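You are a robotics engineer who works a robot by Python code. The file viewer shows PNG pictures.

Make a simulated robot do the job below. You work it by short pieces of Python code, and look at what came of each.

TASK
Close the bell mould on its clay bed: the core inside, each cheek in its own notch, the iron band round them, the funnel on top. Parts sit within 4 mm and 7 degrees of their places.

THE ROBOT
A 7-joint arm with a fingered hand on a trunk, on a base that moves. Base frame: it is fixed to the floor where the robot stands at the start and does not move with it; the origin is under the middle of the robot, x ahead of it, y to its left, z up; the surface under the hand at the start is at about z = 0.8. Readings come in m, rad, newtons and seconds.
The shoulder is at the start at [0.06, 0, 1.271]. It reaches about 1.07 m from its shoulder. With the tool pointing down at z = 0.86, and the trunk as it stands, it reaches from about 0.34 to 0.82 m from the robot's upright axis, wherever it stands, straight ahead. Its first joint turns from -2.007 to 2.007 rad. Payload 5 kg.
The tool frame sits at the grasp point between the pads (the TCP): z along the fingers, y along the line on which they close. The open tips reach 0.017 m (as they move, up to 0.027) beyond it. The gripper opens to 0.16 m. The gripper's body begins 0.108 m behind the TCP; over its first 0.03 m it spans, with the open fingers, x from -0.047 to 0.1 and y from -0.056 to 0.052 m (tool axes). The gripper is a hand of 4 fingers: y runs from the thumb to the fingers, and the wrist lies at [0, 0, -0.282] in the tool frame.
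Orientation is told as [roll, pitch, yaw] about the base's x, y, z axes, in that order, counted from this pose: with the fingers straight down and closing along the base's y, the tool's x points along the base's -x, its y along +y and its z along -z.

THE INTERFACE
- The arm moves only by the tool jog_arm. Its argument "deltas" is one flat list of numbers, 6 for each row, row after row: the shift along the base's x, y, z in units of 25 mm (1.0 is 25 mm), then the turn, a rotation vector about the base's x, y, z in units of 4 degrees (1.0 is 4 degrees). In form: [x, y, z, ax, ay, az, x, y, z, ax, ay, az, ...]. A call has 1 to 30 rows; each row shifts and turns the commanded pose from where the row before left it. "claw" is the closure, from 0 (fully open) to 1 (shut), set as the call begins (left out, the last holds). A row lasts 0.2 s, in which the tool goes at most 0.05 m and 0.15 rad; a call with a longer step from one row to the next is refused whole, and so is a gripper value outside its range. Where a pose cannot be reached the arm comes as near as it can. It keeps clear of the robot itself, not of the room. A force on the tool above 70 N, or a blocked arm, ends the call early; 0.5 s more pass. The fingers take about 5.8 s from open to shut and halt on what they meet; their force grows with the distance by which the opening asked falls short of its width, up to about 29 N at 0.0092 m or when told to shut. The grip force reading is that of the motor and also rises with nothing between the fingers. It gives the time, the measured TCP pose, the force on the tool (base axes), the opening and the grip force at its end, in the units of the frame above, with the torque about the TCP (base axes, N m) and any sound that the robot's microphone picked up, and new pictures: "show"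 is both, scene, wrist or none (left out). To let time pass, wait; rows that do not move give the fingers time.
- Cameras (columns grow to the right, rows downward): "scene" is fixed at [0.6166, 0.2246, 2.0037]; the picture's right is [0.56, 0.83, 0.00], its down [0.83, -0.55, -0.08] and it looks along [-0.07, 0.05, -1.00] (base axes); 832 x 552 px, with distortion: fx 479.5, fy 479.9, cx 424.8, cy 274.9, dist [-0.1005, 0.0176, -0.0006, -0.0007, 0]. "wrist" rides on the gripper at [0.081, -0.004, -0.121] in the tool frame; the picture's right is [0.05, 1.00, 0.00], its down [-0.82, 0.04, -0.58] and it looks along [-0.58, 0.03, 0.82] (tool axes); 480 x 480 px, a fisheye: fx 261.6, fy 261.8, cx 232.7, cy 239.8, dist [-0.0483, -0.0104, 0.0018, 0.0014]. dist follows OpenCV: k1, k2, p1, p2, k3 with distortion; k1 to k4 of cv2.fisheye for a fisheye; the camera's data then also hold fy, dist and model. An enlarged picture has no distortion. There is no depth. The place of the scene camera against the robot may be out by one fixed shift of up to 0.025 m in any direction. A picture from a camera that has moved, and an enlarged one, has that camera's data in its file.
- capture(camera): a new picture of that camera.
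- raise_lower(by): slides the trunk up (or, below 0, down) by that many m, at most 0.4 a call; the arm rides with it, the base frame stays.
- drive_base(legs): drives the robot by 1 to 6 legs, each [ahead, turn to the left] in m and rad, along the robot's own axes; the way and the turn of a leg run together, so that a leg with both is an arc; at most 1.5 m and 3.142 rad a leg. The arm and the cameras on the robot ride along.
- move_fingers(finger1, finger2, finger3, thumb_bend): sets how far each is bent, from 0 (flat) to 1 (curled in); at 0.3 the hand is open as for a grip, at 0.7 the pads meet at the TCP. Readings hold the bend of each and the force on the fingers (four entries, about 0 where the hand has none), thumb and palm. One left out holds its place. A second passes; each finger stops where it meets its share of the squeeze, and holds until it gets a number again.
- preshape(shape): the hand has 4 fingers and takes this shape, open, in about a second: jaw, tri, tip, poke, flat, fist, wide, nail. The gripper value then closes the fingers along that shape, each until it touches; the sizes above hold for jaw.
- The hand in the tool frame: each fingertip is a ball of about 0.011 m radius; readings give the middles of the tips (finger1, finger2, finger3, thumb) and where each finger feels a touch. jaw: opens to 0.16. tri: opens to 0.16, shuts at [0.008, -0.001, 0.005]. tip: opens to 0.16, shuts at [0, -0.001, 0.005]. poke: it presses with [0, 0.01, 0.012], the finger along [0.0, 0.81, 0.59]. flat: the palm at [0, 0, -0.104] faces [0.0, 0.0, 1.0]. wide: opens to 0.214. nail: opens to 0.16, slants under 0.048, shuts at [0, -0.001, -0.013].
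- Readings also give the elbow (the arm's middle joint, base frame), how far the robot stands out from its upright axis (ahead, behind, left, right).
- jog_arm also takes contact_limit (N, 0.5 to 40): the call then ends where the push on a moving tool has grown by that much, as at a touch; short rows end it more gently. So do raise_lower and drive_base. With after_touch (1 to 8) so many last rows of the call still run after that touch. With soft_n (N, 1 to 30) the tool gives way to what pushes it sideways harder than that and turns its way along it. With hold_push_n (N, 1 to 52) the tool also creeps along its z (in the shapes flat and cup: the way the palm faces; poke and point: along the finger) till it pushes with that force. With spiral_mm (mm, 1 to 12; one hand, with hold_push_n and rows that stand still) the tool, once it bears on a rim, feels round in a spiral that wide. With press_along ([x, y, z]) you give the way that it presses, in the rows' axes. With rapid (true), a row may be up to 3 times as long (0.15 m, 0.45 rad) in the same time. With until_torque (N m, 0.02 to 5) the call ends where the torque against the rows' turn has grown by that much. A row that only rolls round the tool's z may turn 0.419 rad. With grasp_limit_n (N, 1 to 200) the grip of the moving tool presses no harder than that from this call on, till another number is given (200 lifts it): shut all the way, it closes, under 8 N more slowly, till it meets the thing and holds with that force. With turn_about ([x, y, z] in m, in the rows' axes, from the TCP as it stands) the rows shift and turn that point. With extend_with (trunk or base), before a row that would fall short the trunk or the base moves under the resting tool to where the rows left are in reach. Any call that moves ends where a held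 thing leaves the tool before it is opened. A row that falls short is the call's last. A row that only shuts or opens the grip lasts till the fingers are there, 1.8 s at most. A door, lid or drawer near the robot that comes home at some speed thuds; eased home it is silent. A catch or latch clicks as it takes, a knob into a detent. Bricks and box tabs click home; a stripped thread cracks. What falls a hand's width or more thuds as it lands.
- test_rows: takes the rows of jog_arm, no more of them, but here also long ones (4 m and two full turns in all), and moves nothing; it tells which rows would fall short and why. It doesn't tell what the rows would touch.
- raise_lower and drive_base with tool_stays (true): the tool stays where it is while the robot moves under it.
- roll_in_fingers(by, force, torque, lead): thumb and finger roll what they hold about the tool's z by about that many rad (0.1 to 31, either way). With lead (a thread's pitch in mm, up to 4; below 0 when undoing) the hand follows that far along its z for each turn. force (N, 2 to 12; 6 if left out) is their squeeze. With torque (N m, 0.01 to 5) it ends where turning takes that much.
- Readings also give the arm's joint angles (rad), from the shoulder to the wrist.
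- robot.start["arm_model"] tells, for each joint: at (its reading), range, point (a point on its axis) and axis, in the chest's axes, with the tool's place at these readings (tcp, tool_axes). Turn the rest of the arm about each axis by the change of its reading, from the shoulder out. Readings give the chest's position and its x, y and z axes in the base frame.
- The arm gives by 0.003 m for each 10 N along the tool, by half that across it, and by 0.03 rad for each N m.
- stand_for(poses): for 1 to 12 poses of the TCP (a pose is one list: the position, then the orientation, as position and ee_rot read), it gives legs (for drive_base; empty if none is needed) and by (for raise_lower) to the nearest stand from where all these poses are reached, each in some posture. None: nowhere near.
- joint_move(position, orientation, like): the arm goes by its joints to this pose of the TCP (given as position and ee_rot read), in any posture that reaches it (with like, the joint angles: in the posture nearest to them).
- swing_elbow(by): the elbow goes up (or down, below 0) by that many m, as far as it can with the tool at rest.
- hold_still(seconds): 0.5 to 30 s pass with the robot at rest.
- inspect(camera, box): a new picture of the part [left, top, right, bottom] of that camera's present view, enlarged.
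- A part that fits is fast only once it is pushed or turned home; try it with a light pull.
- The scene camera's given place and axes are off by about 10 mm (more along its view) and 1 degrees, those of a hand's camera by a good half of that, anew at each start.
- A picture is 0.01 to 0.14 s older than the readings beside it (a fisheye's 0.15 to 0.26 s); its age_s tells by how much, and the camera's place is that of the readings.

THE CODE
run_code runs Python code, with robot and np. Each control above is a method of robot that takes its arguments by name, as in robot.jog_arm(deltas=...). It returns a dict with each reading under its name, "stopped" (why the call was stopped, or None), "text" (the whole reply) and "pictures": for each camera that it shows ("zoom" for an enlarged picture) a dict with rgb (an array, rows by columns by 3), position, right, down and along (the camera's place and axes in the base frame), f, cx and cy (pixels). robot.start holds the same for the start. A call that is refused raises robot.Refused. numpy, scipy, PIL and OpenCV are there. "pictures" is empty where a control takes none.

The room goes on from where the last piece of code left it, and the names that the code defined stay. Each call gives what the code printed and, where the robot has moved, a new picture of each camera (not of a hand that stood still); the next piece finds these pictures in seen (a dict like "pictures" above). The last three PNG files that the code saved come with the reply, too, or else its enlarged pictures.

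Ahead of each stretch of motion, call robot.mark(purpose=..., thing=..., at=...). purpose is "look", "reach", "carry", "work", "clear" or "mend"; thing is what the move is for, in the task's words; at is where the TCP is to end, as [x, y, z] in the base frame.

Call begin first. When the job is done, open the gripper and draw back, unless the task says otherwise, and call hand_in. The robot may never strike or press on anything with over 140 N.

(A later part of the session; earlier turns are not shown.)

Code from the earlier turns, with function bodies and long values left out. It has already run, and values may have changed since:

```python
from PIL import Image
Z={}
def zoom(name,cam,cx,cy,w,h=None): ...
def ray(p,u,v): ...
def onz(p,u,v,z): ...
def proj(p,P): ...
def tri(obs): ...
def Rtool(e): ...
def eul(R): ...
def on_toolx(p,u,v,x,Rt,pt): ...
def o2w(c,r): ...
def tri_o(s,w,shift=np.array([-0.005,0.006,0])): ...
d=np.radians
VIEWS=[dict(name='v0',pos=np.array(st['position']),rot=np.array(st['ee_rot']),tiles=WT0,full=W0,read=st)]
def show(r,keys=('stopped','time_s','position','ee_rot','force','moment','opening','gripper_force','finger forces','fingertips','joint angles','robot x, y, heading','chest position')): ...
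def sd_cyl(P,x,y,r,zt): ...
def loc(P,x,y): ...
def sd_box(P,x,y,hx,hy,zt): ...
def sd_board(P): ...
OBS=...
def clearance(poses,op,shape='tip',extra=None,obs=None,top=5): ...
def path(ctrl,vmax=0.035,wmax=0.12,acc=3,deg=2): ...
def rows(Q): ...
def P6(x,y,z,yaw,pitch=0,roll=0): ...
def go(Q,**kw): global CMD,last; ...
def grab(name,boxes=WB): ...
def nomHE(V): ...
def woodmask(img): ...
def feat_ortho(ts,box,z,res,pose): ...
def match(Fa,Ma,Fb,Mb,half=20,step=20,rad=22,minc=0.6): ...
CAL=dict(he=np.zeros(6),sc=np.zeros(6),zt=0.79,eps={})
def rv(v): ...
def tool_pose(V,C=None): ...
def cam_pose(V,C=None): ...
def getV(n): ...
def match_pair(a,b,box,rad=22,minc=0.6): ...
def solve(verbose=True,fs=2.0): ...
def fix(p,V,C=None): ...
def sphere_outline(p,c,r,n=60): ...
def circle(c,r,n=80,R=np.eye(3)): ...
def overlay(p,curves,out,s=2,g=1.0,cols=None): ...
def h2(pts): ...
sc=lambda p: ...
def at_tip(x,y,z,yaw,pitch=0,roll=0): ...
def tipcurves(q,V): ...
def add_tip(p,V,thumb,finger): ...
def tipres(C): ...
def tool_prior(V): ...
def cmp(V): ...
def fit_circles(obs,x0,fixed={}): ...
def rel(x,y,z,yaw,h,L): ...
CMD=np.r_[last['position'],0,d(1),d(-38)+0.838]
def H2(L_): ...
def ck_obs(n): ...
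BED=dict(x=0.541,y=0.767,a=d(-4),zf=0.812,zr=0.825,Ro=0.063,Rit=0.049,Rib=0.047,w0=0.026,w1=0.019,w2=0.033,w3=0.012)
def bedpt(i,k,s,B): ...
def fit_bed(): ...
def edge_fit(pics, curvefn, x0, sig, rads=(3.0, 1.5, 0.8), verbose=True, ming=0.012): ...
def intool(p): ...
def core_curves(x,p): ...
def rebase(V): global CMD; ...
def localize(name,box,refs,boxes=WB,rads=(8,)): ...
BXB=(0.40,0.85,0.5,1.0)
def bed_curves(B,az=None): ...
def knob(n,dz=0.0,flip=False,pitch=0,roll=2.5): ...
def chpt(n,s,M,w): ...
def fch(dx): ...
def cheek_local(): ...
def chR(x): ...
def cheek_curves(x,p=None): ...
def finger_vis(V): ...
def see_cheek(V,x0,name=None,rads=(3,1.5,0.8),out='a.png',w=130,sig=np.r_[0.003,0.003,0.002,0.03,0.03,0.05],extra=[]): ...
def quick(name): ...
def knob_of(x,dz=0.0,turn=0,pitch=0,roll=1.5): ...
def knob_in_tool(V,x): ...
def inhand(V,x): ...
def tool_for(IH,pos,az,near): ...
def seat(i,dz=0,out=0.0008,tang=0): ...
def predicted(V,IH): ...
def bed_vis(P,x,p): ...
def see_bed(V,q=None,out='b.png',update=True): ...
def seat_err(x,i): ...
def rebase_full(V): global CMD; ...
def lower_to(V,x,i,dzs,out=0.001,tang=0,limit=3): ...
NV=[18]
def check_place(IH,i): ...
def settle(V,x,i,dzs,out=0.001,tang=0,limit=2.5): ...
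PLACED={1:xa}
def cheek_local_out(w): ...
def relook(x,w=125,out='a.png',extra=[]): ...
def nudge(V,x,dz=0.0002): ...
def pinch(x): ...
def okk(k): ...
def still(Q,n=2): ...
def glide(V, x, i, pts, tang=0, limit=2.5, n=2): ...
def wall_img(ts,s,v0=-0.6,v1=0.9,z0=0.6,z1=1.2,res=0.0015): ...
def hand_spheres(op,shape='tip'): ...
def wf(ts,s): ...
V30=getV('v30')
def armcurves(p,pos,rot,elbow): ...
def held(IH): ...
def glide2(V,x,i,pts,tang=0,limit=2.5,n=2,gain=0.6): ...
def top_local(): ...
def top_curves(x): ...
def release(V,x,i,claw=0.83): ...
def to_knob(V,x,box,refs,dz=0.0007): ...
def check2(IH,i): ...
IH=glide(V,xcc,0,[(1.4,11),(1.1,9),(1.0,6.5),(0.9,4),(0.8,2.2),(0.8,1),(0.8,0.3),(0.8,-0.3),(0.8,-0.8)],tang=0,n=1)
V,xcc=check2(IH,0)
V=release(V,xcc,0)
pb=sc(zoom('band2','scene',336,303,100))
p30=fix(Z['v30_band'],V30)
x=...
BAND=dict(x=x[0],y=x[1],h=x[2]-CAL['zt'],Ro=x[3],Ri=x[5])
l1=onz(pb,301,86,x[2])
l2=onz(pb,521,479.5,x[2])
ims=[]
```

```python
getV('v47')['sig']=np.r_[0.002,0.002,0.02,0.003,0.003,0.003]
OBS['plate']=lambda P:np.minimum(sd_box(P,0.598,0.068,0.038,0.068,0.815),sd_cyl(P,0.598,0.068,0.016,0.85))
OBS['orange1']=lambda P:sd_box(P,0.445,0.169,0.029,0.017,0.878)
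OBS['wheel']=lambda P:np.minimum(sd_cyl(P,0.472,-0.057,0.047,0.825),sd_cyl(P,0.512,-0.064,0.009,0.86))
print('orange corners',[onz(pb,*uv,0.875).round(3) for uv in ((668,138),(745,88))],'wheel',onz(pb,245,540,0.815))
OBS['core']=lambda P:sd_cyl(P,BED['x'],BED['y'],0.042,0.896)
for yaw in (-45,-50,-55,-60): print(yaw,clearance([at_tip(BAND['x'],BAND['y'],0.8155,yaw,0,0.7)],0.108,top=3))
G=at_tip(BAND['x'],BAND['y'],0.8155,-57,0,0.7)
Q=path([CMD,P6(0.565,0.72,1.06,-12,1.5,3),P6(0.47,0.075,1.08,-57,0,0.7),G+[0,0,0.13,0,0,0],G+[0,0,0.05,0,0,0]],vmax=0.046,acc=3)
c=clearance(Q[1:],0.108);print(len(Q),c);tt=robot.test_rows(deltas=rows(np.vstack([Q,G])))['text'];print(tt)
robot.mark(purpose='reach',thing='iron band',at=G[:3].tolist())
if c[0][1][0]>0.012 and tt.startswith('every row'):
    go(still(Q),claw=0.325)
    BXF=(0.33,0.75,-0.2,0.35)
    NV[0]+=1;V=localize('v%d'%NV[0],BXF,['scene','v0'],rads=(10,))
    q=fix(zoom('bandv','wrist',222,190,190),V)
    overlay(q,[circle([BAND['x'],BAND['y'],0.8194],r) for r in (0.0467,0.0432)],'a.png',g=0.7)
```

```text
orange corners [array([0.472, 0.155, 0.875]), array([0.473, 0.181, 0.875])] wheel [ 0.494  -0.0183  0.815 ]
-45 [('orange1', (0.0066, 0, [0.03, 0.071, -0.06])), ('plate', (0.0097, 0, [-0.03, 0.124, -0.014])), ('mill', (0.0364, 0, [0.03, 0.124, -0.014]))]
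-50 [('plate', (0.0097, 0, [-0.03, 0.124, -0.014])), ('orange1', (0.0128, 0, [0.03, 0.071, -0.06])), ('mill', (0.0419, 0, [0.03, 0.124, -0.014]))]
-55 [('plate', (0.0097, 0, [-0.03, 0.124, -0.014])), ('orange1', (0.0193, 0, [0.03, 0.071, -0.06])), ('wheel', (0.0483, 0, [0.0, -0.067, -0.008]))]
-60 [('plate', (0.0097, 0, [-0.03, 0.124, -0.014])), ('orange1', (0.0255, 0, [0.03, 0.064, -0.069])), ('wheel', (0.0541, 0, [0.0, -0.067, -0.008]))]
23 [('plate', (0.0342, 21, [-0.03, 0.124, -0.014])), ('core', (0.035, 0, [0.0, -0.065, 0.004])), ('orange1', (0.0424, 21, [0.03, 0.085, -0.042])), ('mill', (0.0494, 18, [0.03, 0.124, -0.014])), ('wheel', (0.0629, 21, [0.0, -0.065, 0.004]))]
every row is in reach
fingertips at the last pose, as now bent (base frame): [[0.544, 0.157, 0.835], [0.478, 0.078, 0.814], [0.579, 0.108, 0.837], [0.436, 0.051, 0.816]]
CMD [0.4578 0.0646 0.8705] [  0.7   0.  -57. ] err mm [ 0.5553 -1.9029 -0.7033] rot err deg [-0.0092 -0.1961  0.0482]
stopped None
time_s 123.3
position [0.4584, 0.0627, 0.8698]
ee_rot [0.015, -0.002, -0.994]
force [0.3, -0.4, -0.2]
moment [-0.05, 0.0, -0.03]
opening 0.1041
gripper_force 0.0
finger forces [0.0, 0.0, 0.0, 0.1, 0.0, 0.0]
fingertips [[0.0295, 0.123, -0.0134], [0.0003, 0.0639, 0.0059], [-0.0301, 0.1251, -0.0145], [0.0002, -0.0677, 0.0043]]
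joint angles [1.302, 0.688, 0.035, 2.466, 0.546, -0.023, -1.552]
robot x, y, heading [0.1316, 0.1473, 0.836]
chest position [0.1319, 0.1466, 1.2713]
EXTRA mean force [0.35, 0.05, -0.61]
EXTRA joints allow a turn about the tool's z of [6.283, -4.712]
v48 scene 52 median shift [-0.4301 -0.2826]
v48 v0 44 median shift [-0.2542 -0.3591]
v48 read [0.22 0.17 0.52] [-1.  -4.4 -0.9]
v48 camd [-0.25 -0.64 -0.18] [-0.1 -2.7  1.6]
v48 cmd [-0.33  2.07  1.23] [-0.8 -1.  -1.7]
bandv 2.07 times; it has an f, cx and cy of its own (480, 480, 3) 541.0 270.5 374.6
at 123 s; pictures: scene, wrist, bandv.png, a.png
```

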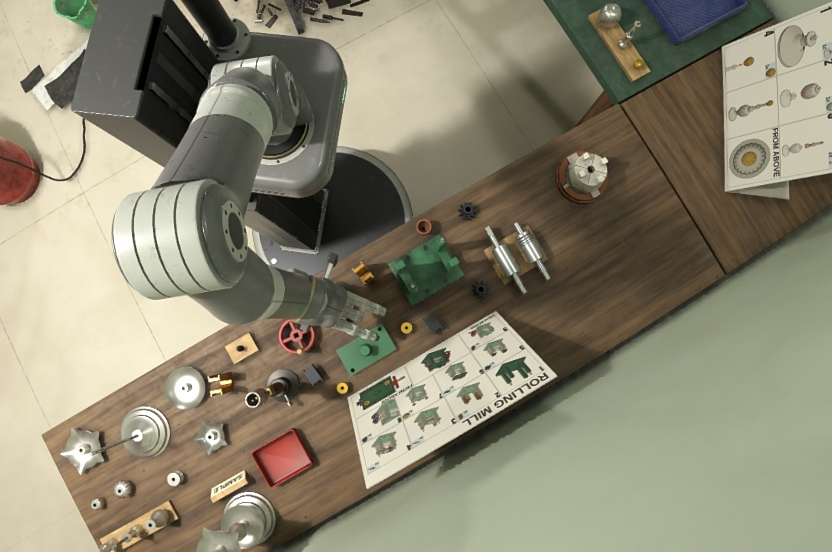

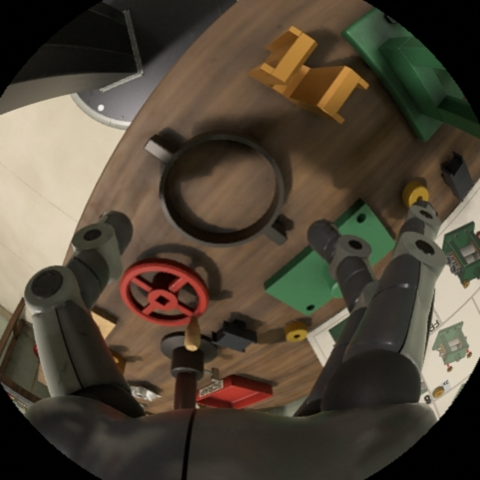

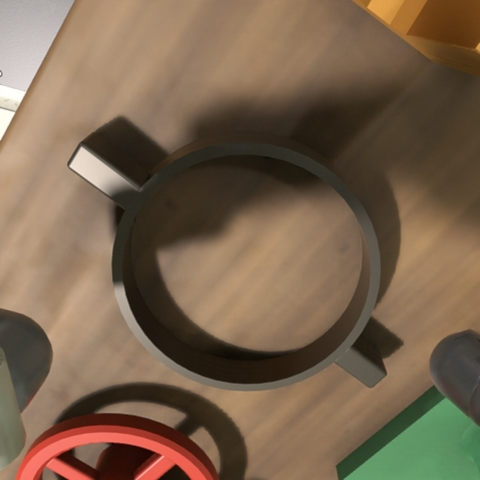

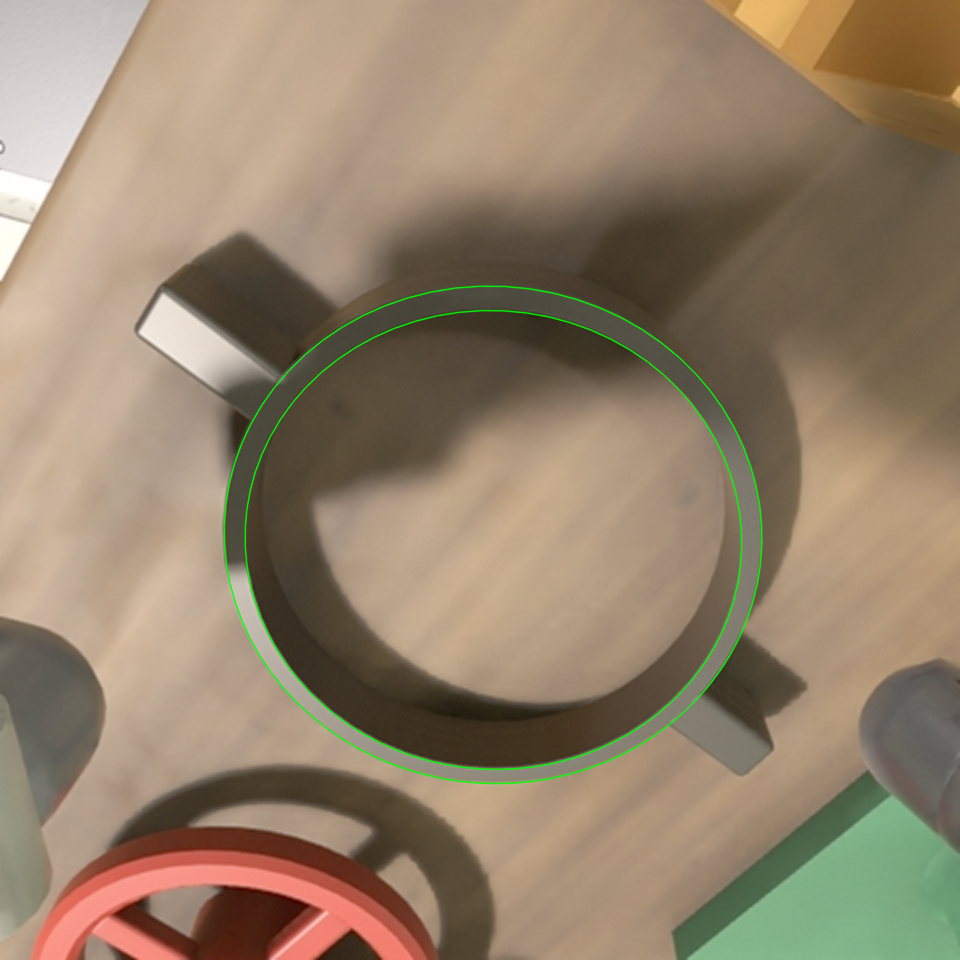

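```python
print('plate hole',tri([(fix(V['full'],V),362,217),(sc(Z['band2']),775,491)]))
def band_local():
    cs=[circle([0,0,0.018],r,70) for r in (BAND['Ro'],BAND['Ri'])]
    for s in (1,-1):
        for t in (1,-1): cs.append(np.linspace([s*0.05,t*0.0048,0.0177],[s*0.066,t*0.0048,0.0177],6))
    return cs
BAND['Ro'],BAND['Ri']=0.0467,0.0432
def band_curves(x,p=None): return [c@chR(x).T+x[:3] for c in band_local()]
def see_band(V,x0,rads=(1.5,0.8),extra=[],w=200,out='a.png'):
    uv=proj(fix(V['full'],V),[x0[:3]+[0,0,0.018]])[0];q=fix(zoom('bandv','wrist',uv[0],uv[1],w),V);q['vis']=finger_vis(V)
    x=edge_fit([q],band_curves,x0,np.r_[0.002,0.002,0.002,0.03,0.03,0.03],rads=rads);print('band',x[:3],np.degrees(x[3:]))
    cs=band_curves(x);overlay(q,cs+extra,out,g=0.7,cols=[(0,255,0)]*len(cs)+[(255,0,255)]*len(extra));return x
xr=see_band(V,np.r_[BAND['x'],BAND['y'],CAL['zt'],0,0,BAND['a']],w=170,out='b.png')
rebase_full(V);tp,tR=tool_pose(V);TIPB=np.array([0,-0.0008,0.005])
T=CMD+np.r_[np.r_[xr[:2],CAL['zt']+0.0146]-(tp+tR@TIPB),0,0,0]
robot.mark(purpose='reach',thing='iron band',at=T[:3].tolist())
go(still(path([CMD,T+[0,0,0.025,0,0,0],T],vmax=0.012)))
NV[0]+=1;V=localize('v%d'%NV[0],BXF,['scene','v48'])
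xr=see_band(V,xr);tp,tR=tool_pose(V);print('band grip point in tool',(tR.T@(xr[:3]+[0,0,0.0146]-tp)-TIPB)*1000,tp)
```

```text
plate hole (array([0.5704, 0.1201, 0.8122]), [0.0004988684976111588, 0.0004988684976111295])
bandv 2.42 times; it has an f, cx and cy of its own (480, 480, 3) 633.3 276.1 370.4
edges [164] median mm 0.053 sd [0.08 0.1  0.18 3.6  3.79 1.97]
band [0.4575 0.0646 0.8013] [ 0.1389 -0.1191 -3.821 ]
CMD [0.4581 0.065  0.8209] [  0.678    0.0692 -56.9026] err mm [-0.8138  1.2344  1.2943] rot err deg [-0.0215 -0.0938  0.0651]
stopped None
time_s 125.2
position [0.4573, 0.0662, 0.8222]
ee_rot [0.013, 0.0, -0.992]
force [-0.1, -0.1, -0.2]
moment [0.01, 0.02, 0.01]
opening 0.1041
gripper_force 0.0
finger forces [0.0, 0.0, 0.0, 0.0, 0.0, 0.0]
fingertips [[0.0295, 0.123, -0.0134], [0.0003, 0.0639, 0.0059], [-0.0301, 0.1251, -0.0145], [0.0002, -0.0677, 0.0043]]
joint angles [1.37, 0.846, 0.106, 2.414, 0.541, -0.162, -1.497]
robot x, y, heading [0.1316, 0.1473, 0.836]
chest position [0.132, 0.1465, 1.2713]
EXTRA mean force [0.22, -0.09, 0.11]
EXTRA joints allow a turn about the tool's z of [5.236, -4.538]
v49 scene 31 median shift [0.9001 1.0517]
v49 v48 48 median shift [1.1947 0.1044]
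v49 read [-0.89 -0.43  0.12] [-0.6  1.5  0.6]
v49 camd [ 0.   -0.71 -0.22] [-1.2  0.2  1.6]
v49 cmd [-0.08 -1.66 -1.18] [-0.2  3.2 -0.5]
bandv 2.07 times; it has an f, cx and cy of its own (480, 480, 3) 540.7 284.7 253.0
edges [162] median mm 0.049 sd [0.07 0.1  0.13 2.75 2.82 2.06]
band [0.4574 0.0647 0.8013] [ 0.0333 -0.0468 -3.8277]
band grip point in tool [-1.169  -0.9514  1.1703] [0.4582 0.0666 0.8221]
at 125 s; pictures: scene, wrist, b.png, bandv.png, a.png
```

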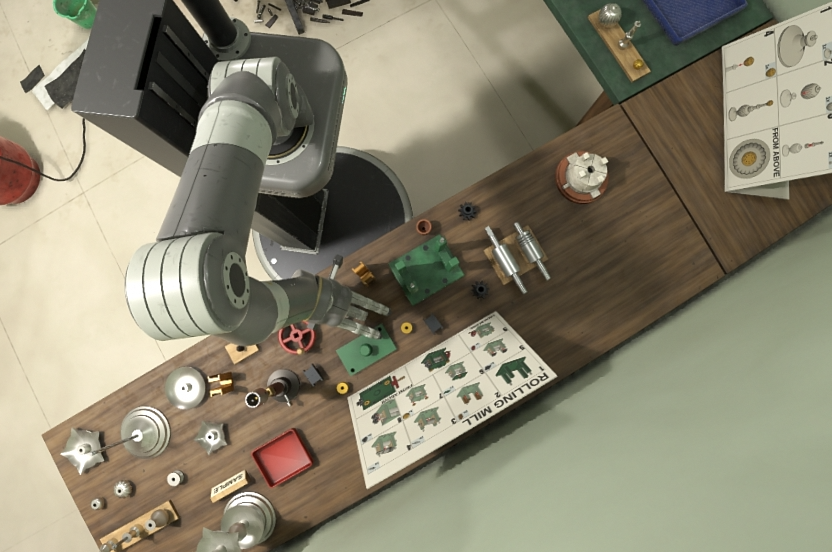

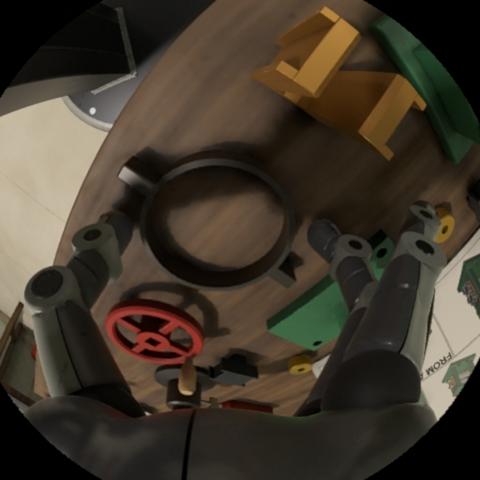

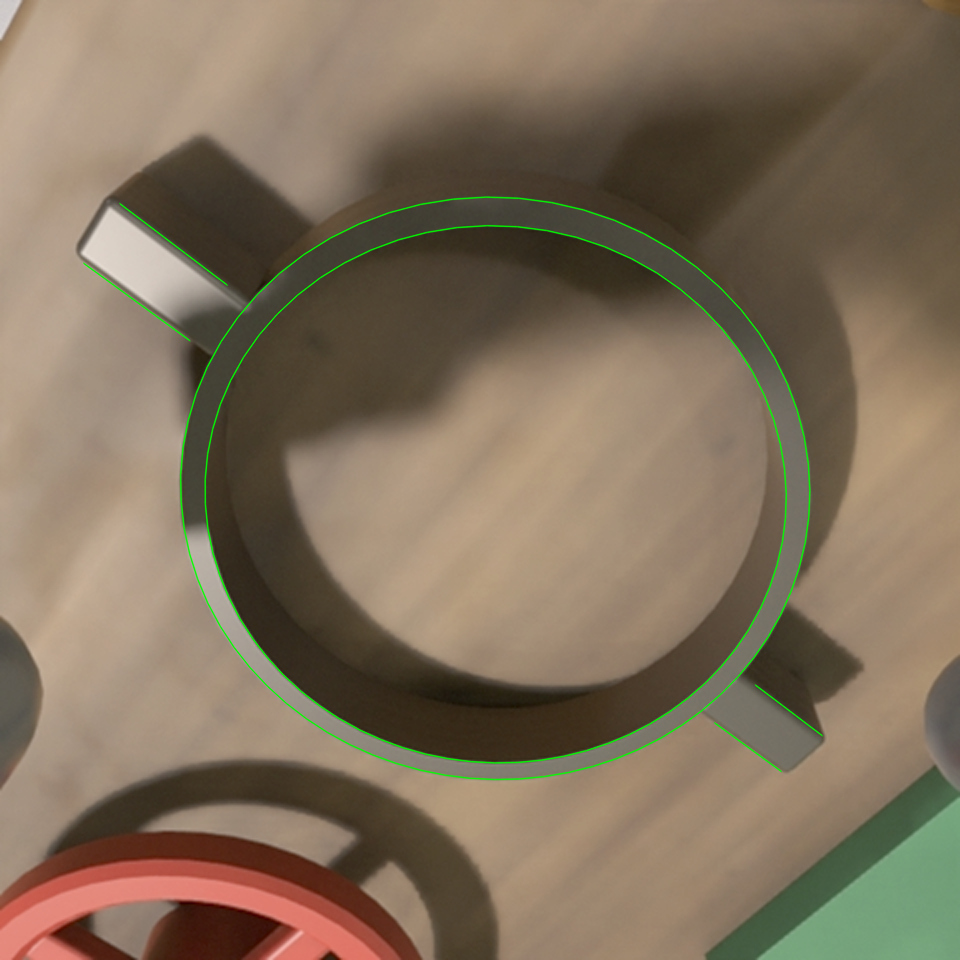

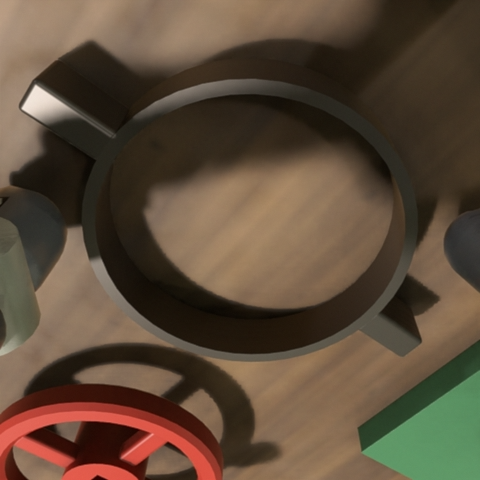

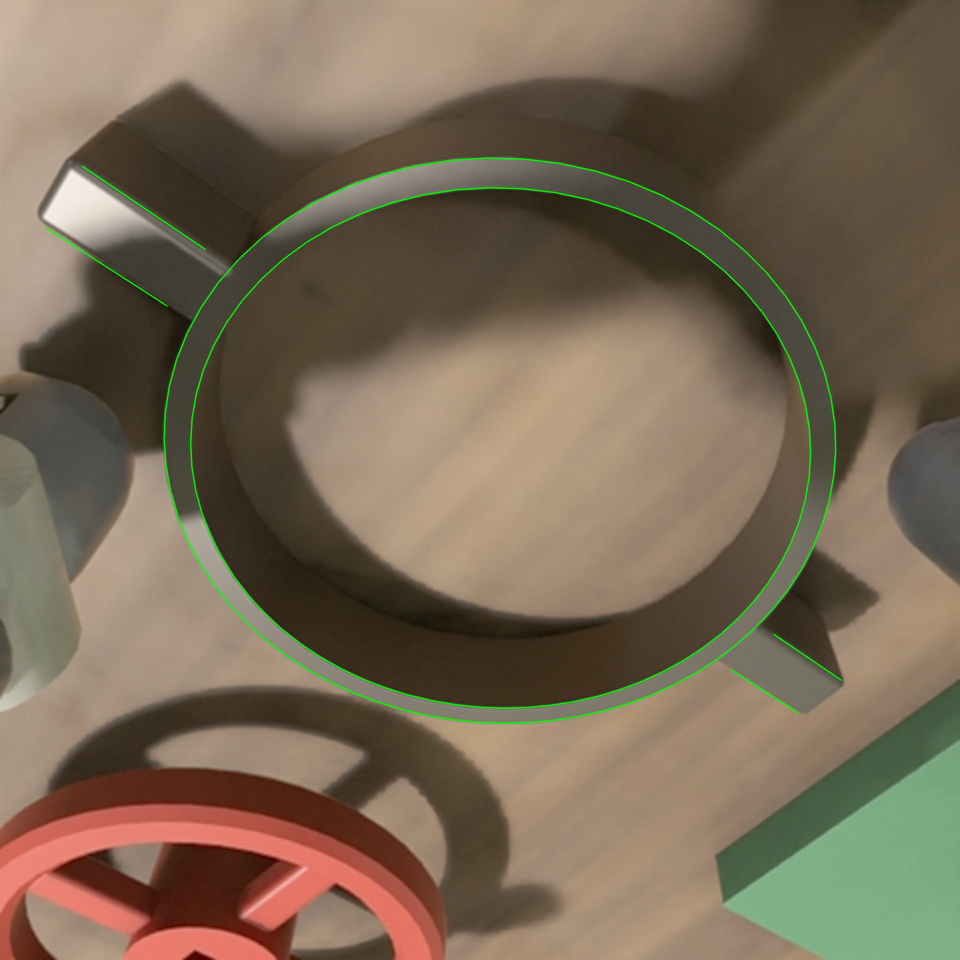

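```python
rebase_full(V);tp,tR=tool_pose(V)
T=CMD+np.r_[(xr[:3]+[0,0,0.0144]-(tp+tR@TIPB))*[0.8,0.8,1],0,0,0]
go([CMD,T,T,T,T,T],claw=0.5,grasp_limit_n=14)
NV[0]+=1;V=quick('v%d'%NV[0]);xr=see_band(V,xr);tp,tR=tool_pose(V);print('band grip point in tool',(tR.T@(xr[:3]+[0,0,0.0146]-tp)-TIPB)*1000,tp)
```

```text
CMD [0.4581 0.0654 0.8207] [  0.837   -0.0203 -56.8712] err mm [-0.6773  0.8645 -0.2976] rot err deg [-0.0334  0.0883  0.0338]
stopped None
time_s 126.5
position [0.4574, 0.0663, 0.8204]
ee_rot [0.013, 0.0, -0.992]
force [-0.1, 0.1, -0.2]
moment [0.02, -0.09, -0.03]
opening 0.0877
gripper_force 13.9
finger forces [0.0, 12.7, 0.5, 0.0, 13.3, 0.1]
fingertips [[0.0305, 0.1074, 0.0002], [-0.0002, 0.0538, 0.0059], [-0.0293, 0.1048, 0.0011], [0.0002, -0.0568, 0.0049]]
joint angles [1.375, 0.85, 0.108, 2.412, 0.538, -0.166, -1.497]
robot x, y, heading [0.1316, 0.1473, 0.836]
chest position [0.132, 0.1464, 1.2713]
EXTRA mean force [-0.13, 0.07, 0.08]
EXTRA touch [None, [-0.0001, 0.0454, 0.0069], [-0.0293, 0.1049, 0.0097], [-0.0001, -0.0474, 0.0039]]
EXTRA joints allow a turn about the tool's z of [5.236, -4.538]
bandv 2.07 times; it has an f, cx and cy of its own (480, 480, 3) 542.6 279.4 253.0
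edges [143] median mm 0.067 sd [0.08 0.11 0.16 3.07 2.96 2.2 ]
band [0.4587 0.0644 0.8009] [ 0.044   0.1055 -3.6934]
band grip point in tool [-1.1962  0.7017  0.1494] [0.4581 0.0654 0.8207]
at 127 s; pictures: scene, wrist, bandv.png, a.png
```

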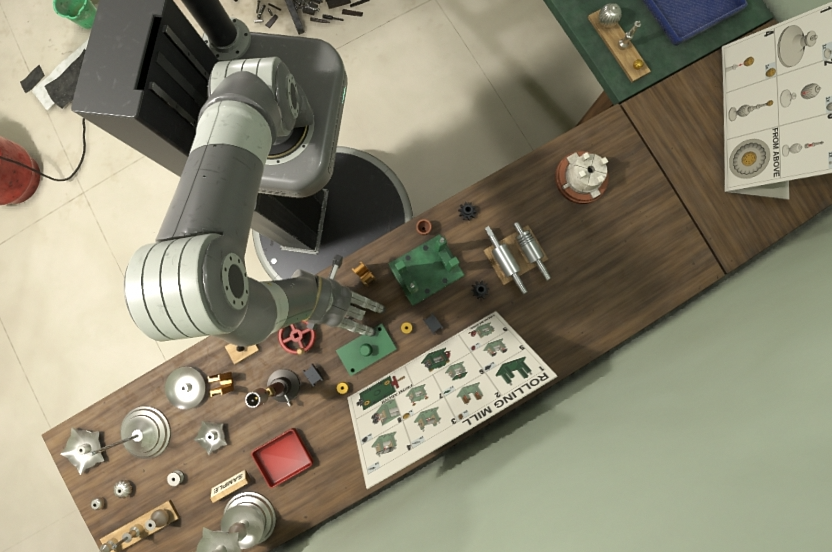

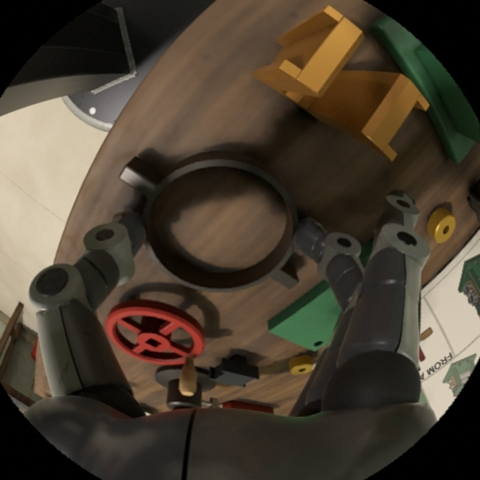

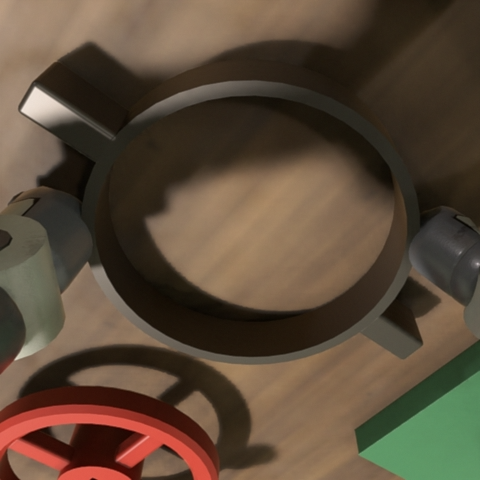

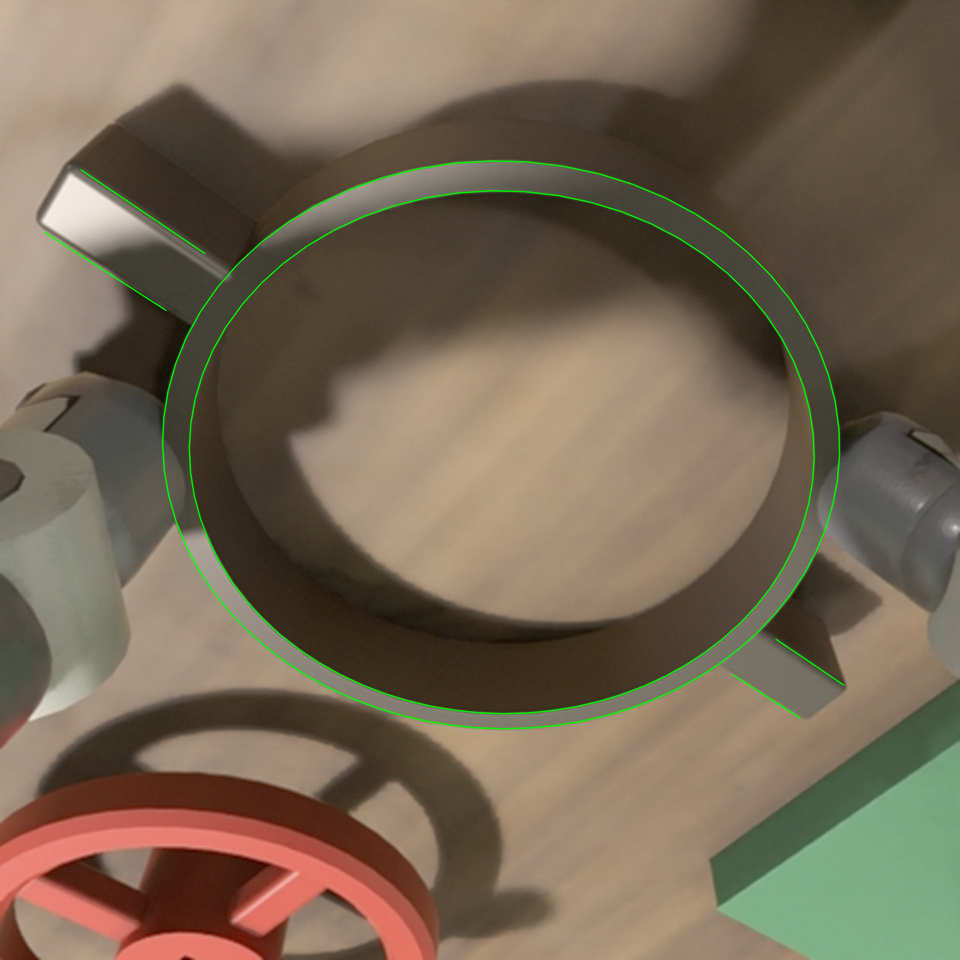

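```python
IH=inhand(V,xr);rebase_full(V)
M1=CMD+[0.004,0,0.13,0,0,0]
robot.mark(purpose='carry',thing='iron band',at=[BED['x'],BED['y'],0.86])
go(path([CMD,CMD+[0,0,0.06,0,0,0],M1],vmax=0.03,acc=4))
NV[0]+=1;V=quick('v%d'%NV[0]);xr=see_band(V,predicted(V,IH),out='b.png');IH=inhand(V,xr);print(IH[0])
# centre of the four cheeks as they stand
MC=np.mean([x[:2] for x in PLACED.values()],0)*2-np.array([BED['x'],BED['y']]);MOFF=MC-[BED['x'],BED['y']];print('mould centre offset',MOFF*1000)
def band_seat(z): return np.r_[np.array([BED['x'],BED['y']])+MOFF,BED['zf']+z]
T=tool_for(IH,band_seat(0.092),BED['a'],-57);print(T[:3],np.degrees(T[3:]))
ring=np.c_[IH[0]+np.vstack([circle([0,0,0.009],0.045,16),[[0.06,0,0.009],[-0.06,0,0.009]]])@IH[1].T,np.full(18,0.012)]
Q=path([M1,M1+[0.008,0.02,0.12,0,0,0],T+[-0.01,-0.07,0.13,0,0,0],T+[0,0,0.05,0,0,0],T],vmax=0.042,acc=4)
c=clearance(Q,0.09,extra=ring);print(len(Q),c)
def check_band(IH):
    NV[0]+=1;V=localize('v%d'%NV[0],BXB,['scene','v8'],rads=(8,));see_bed(V,out=None)
    x=see_band(V,predicted(V,IH),rads=(1.0,0.7),extra=sum([top_curves(y) for y in PLACED.values()],[]))
    print('band off centre / height over floor mm',((x[:3]-band_seat(0))*1000).round(2),'pred',((predicted(V,IH)[:3]-band_seat(0))*1000).round(2));return V,x
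if c[0][1][0]>0.005 and np.abs(xr[3:5]).max()<d(3):
    go(still(Q));V,xr=check_band(IH)
```

```text
CMD [0.4621 0.0654 0.9507] [  0.7448   0.     -56.8374] err mm [1.2227 1.4645 0.7024] rot err deg [ 0.0627 -0.0959  0.    ]
stopped None
time_s 128.5
position [0.4633, 0.0669, 0.9514]
ee_rot [0.015, 0.0, -0.992]
force [0.2, 0.4, -1.6]
moment [0.03, -0.01, -0.02]
opening 0.0876
gripper_force 14.1
finger forces [0.0, 13.1, 0.0, 0.0, 13.1, 0.1]
fingertips [[0.03, 0.1074, -0.0017], [-0.0002, 0.0538, 0.0059], [-0.0293, 0.1048, 0.0011], [0.0002, -0.0568, 0.0049]]
joint angles [1.023, 0.428, -0.237, 2.515, 0.44, 0.265, -1.543]
robot x, y, heading [0.1316, 0.1473, 0.836]
chest position [0.1322, 0.1464, 1.2708]
EXTRA touch [None, [-0.0006, 0.0467, 0.006], None, [0.0, -0.0464, 0.0043]]
EXTRA joints allow a turn about the tool's z of [5.585, -2.793]
bandv 2.08 times; it has an f, cx and cy of its own (480, 480, 3) 543.9 276.8 250.2
edges [145] median mm 0.047 sd [0.08 0.11 0.16 2.97 2.88 2.33]
band [0.463  0.0645 0.9307] [ 0.0952  0.1075 -3.7661]
[-0.0012 -0.      0.02  ]
mould centre offset [0.1484 0.3215]
[0.5405 0.7617 0.9295] [  0.8974  -0.1385 -57.1568]
24 [('core', (0.0106, 23, [-0.019, -0.041, 0.01])), ('mill', (0.0454, 2, [0.03, 0.124, -0.014])), ('orange1', (0.0622, 0, [0.037, 0.023, 0.011])), ('plate', (0.0955, 0, [-0.037, 0.048, 0.012])), ('wheel', (0.1038, 0, [-0.044, -0.015, 0.011]))]
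CMD [0.5405 0.7617 0.9295] [  0.8974  -0.1385 -57.1568] err mm [-1.2904  1.4632 -0.2582] rot err deg [ 0.0169  0.124  -0.2537]
stopped None
time_s 133.5
position [0.5392, 0.7632, 0.9292]
ee_rot [0.014, -0.001, -1.002]
force [-0.3, 0.3, -1.1]
moment [0.02, 0.03, 0.02]
opening 0.0876
gripper_force 14.2
finger forces [0.0, 13.1, 0.0, 0.0, 13.0, 0.0]
fingertips [[0.03, 0.1074, -0.0017], [-0.0002, 0.0538, 0.0059], [-0.0299, 0.1052, -0.0008], [0.0002, -0.0568, 0.0049]]
joint angles [-0.237, 1.035, -0.124, 1.244, -0.134, 1.0, 0.091]
robot x, y, heading [0.1316, 0.1473, 0.836]
chest position [0.1324, 0.1469, 1.2708]
EXTRA mean force [-0.24, -0.05, -2.01]
EXTRA touch [None, [0.0001, 0.0469, 0.0063], None, [0.0003, -0.0468, 0.0042]]
EXTRA joints allow a turn about the tool's z of [3.665, -3.491]
v52 scene 166 median shift [-0.6901  0.0097]
v52 v8 125 median shift [-0.5831  0.3142]
v52 read [-1.06  0.67  0.97] [1.4 0.8 1.6]
v52 camd [ 0.74 -0.44  0.07] [-0.1 -2.3  0.6]
v52 cmd [ 0.23 -0.79  1.23] [ 1.1 -1.4  6. ]
v52_bed 2.76 times; it has an f, cx and cy of its own (480, 480, 3) 723.1 283.7 423.6
edges [93] median mm 0.042 sd [0.06 0.05 1.32 0.21]
bed shift [-0.06 -0.13  0.92 -0.37]
bandv 2.08 times; it has an f, cx and cy of its own (480, 480, 3) 544.5 274.1 250.3
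edges [143] median mm 0.01 sd [0.08 0.11 0.16 2.95 2.78 2.34]
band [0.5412 0.7617 0.9083] [-0.0246  0.1418 -4.1472]
band off centre / height over floor mm [-0.18  0.99 91.19] pred [-0.2   0.9  91.15]
at 134 s; pictures: scene, wrist, v52_bed.png, bandv.png, a.png
```

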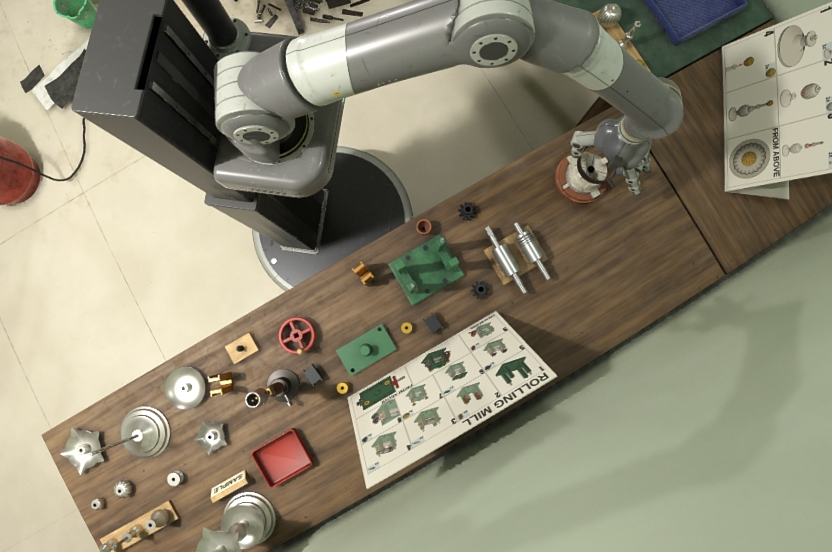

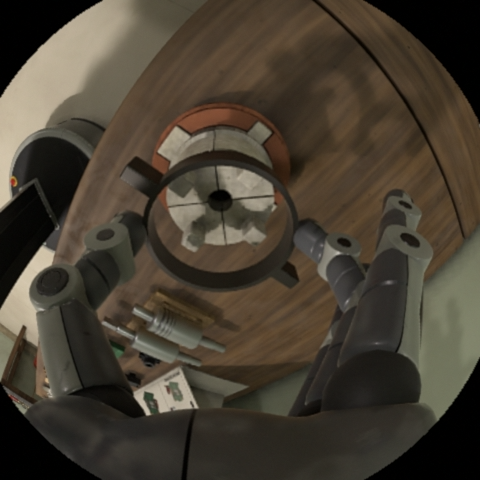

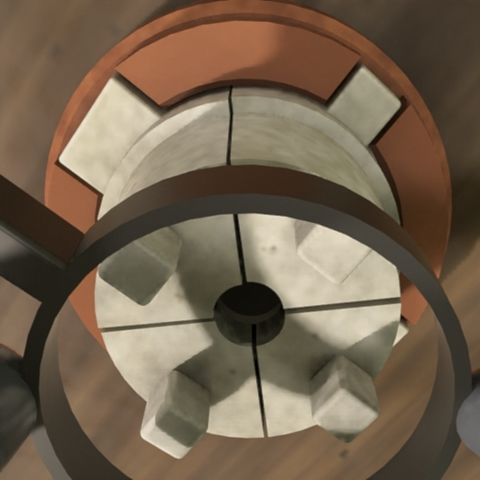

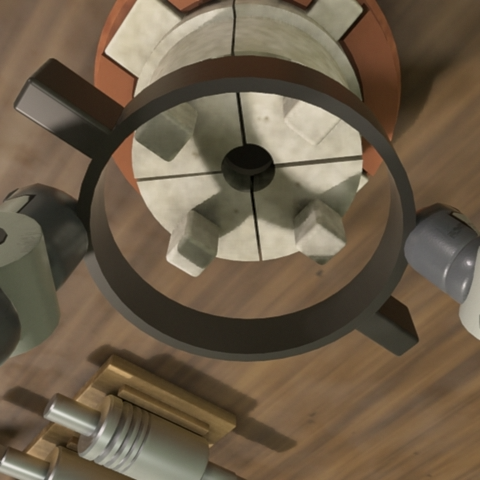

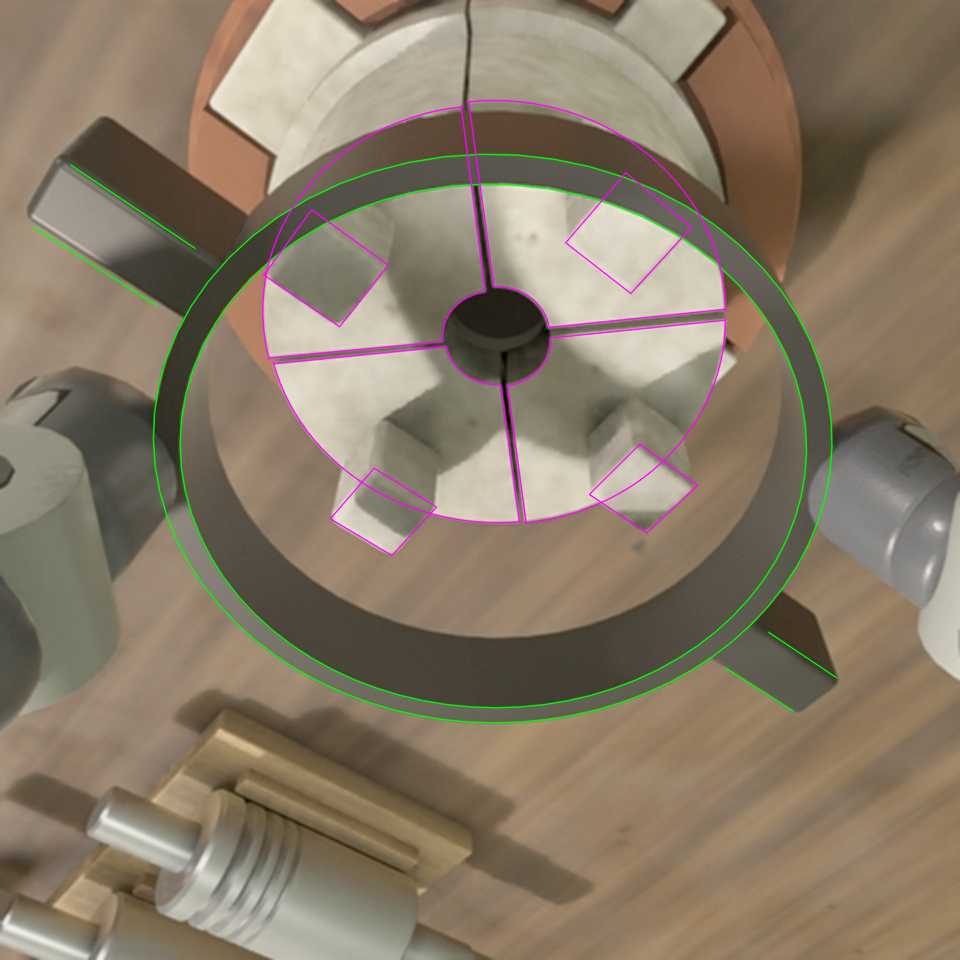

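```python
ft=intool(V['full'])
for n,uv,xx in [('f dip',(343,242),0.0105),('f dip inner',(325,243),0.0105),('t dip',(105,235),0.012),('t dip inner',(128,236),0.012)]:
    o,dd=ray(ft,*uv);print(n,o+dd*(xx-o[0])/dd[0])
def band_to(V,x,zs,limit,n=2,gain=1.0):
    rebase_full(V);dl=band_seat(0)-x[:3];dl[:2]*=gain
    go(still([CMD]+[CMD+np.r_[dl+[0,0,z/1000],0,0,0] for z in zs],n),contact_limit=limit);return inhand(V,x)
IH=band_to(V,xr,[87,82,77,72,67,62,57,52,48,45],3,gain=0.8)
V,xr=check_band(IH)
```

```text
f dip [ 0.0105  0.0674 -0.0162]
f dip inner [ 0.0105  0.0557 -0.0178]
t dip [ 0.012  -0.0607 -0.0196]
t dip inner [ 0.012  -0.0469 -0.0198]
CMD [0.5404 0.7617 0.882 ] [  0.7968  -0.1508 -57.4996] err mm [-0.0092  0.3614  0.1635] rot err deg [0.1299 0.0766 0.0892]
stopped None
time_s 136.1
position [0.5404, 0.7621, 0.8822]
ee_rot [0.014, 0.0, -1.002]
force [0.2, -0.4, -1.8]
moment [0.01, 0.01, 0.0]
opening 0.0876
gripper_force 13.8
finger forces [0.0, 13.1, 0.0, 0.0, 13.1, 0.0]
fingertips [[0.03, 0.1074, -0.0017], [-0.0002, 0.0538, 0.0059], [-0.0299, 0.1052, -0.0008], [0.0002, -0.0568, 0.0049]]
joint angles [-0.23, 1.115, -0.115, 1.22, -0.112, 0.934, 0.11]
robot x, y, heading [0.1316, 0.1473, 0.836]
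chest position [0.1308, 0.1459, 1.2699]
EXTRA mean force [0.16, -0.03, -2.2]
EXTRA touch [None, [-0.0003, 0.0469, 0.0067], None, [-0.0002, -0.0469, 0.0041]]
EXTRA joints allow a turn about the tool's z of [3.665, -3.491]
v53 scene 164 median shift [0.6198 0.0091]
v53 v8 119 median shift [ 0.6121 -0.1577]
v53 read [-0.13  0.11 -0.56] [0.3 1.3 1.6]
v53 camd [ 0.11 -0.69 -0.47] [-0.6  1.9  1.3]
v53 cmd [-0.12 -0.25 -0.73] [-2.  -0.   0.1]
v53_bed 2.86 times; it has an f, cx and cy of its own (480, 480, 3) 748.5 283.4 356.4
edges [61] median mm 0.02 sd [0.09 0.08 1.62 0.28]
bed shift [ 0.07  0.1  -0.55  0.3 ]
bandv 2.08 times; it has an f, cx and cy of its own (480, 480, 3) 544.5 274.1 250.3
edges [140] median mm 0.062 sd [0.08 0.12 0.17 3.3  3.08 2.38]
band [0.5414 0.7612 0.8629] [ 0.2157  0.2341 -4.1345]
band off centre / height over floor mm [ 0.01  0.43 45.47] pred [ 0.01  0.39 45.43]
at 136 s; pictures: scene, wrist, v53_bed.png, bandv.png, a.png
```

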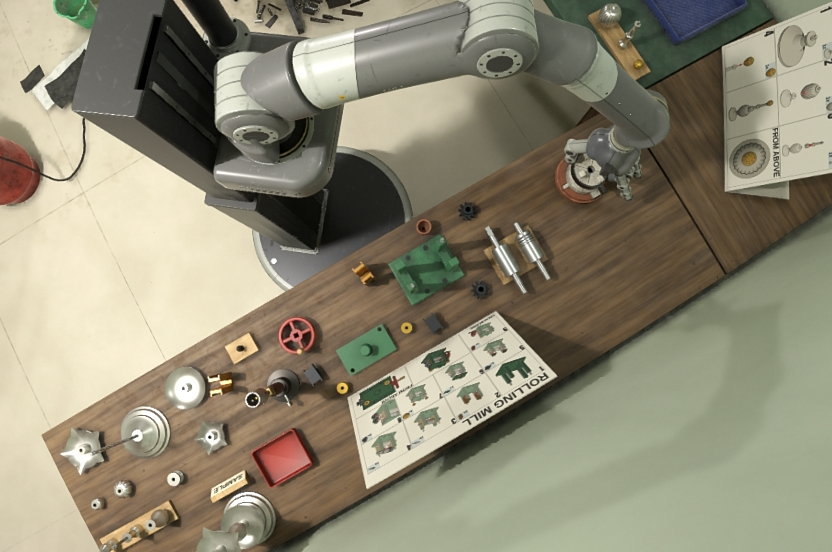

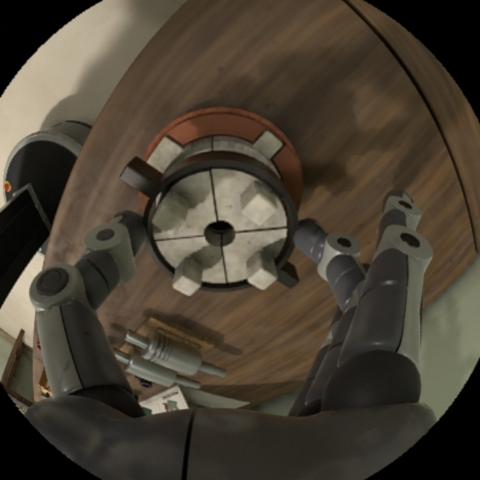

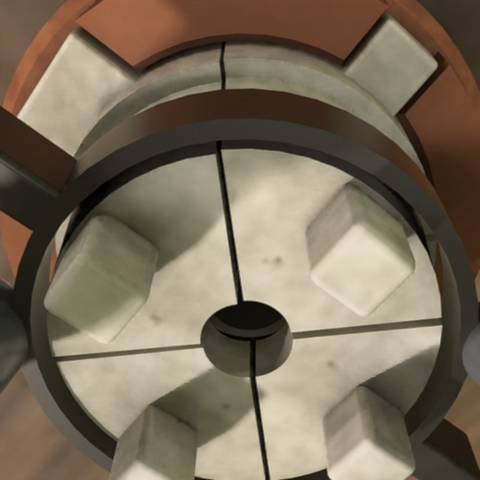

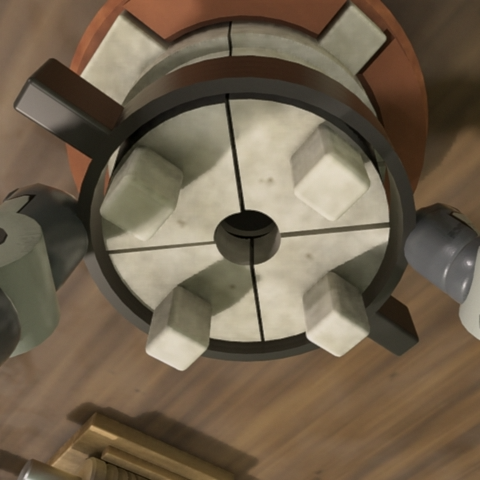

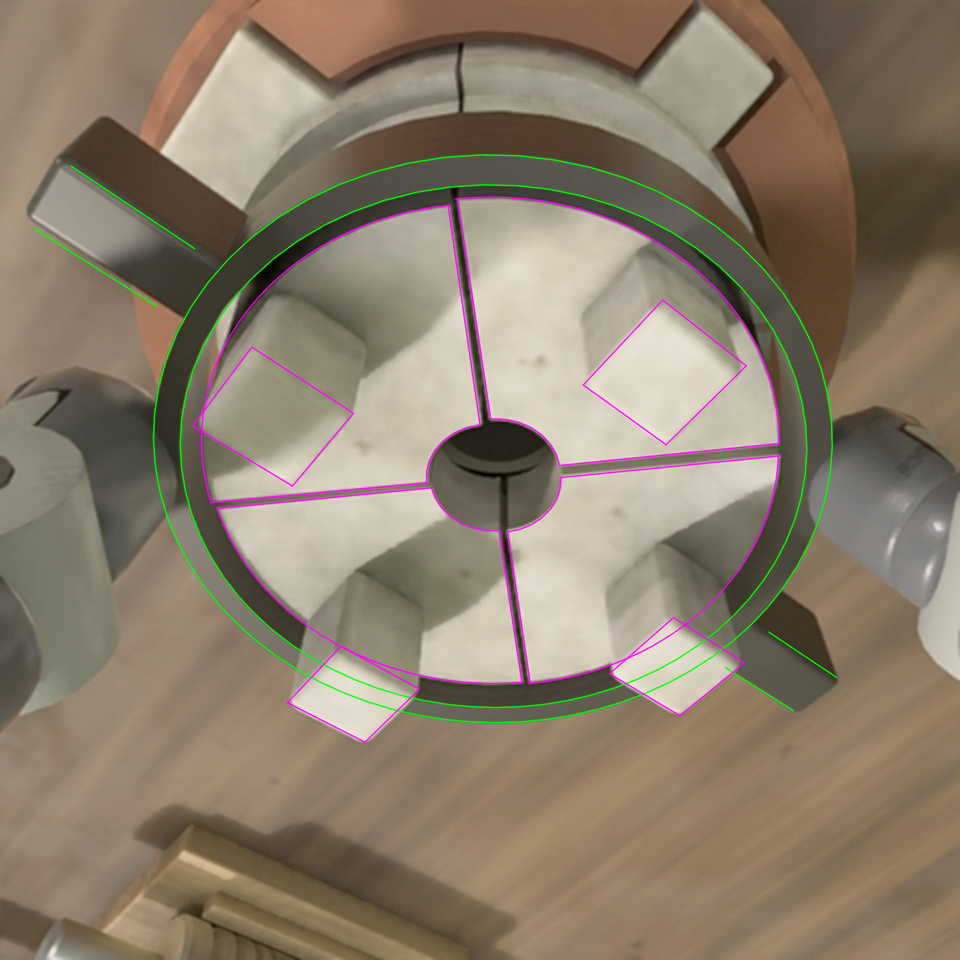

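```python
robot.mark(purpose='carry',thing='iron band',at=[0.5405,0.7618,0.860])
IH=band_to(V,xr,[42,38,34,31,28,26,24.5,23.3,22.4,21.7,21.1],6,n=1,gain=0.7)
V,xr=check_band(IH)
```

```text
CMD [0.5405 0.7617 0.8584] [  0.8576  -0.0524 -57.5036] err mm [ 0.7839 -0.8854  0.8064] rot err deg [0.0452 0.0266 0.0932]
stopped None
time_s 138.7
position [0.5413, 0.7608, 0.8592]
ee_rot [0.015, 0.0, -1.002]
force [-1.0, 0.4, -0.2]
moment [0.0, 0.01, -0.05]
opening 0.0876
gripper_force 14.1
finger forces [0.1, 12.9, 0.0, 0.0, 13.5, 0.1]
fingertips [[0.03, 0.1074, -0.0017], [-0.0002, 0.0538, 0.0059], [-0.0303, 0.1062, -0.0005], [0.0002, -0.0568, 0.0049]]
joint angles [-0.227, 1.159, -0.112, 1.201, -0.103, 0.904, 0.117]
robot x, y, heading [0.1316, 0.1473, 0.836]
chest position [0.1308, 0.1457, 1.2699]
EXTRA touch [None, [0.0002, 0.0473, 0.0061], None, [0.0001, -0.0473, 0.0041]]
EXTRA joints allow a turn about the tool's z of [3.665, -3.491]
v54 scene 131 median shift [ 0.3882 -0.129 ]
v54 v8 107 median shift [ 0.3744 -0.1417]
v54 read [ 0.21 -0.45 -0.05] [0.6 0.9 1.7]
v54 camd [ 0.   -0.32  0.2 ] [-0.1  0.4  0.2]
v54 cmd [-0.57  0.43 -0.85] [-0.2  0.4  0.1]
v54_bed 2.91 times; it has an f, cx and cy of its own (480, 480, 3) 762.3 286.7 310.3
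edges [35] median mm 0.021 sd [0.16 0.11 2.51 0.53]
bed shift [ 0.03 -0.01 -0.24 -0.02]
bandv 2.08 times; it has an f, cx and cy of its own (480, 480, 3) 544.5 274.1 250.3
edges [127] median mm 0.096 sd [0.12 0.14 0.2  4.12 4.33 2.97]
band [0.5418 0.7604 0.8397] [-0.1139  0.4167 -4.4093]
band off centre / height over floor mm [ 0.39 -0.4  22.27] pred [ 0.56 -0.29 21.97]
at 139 s; pictures: scene, wrist, v54_bed.png, bandv.png, a.png
```

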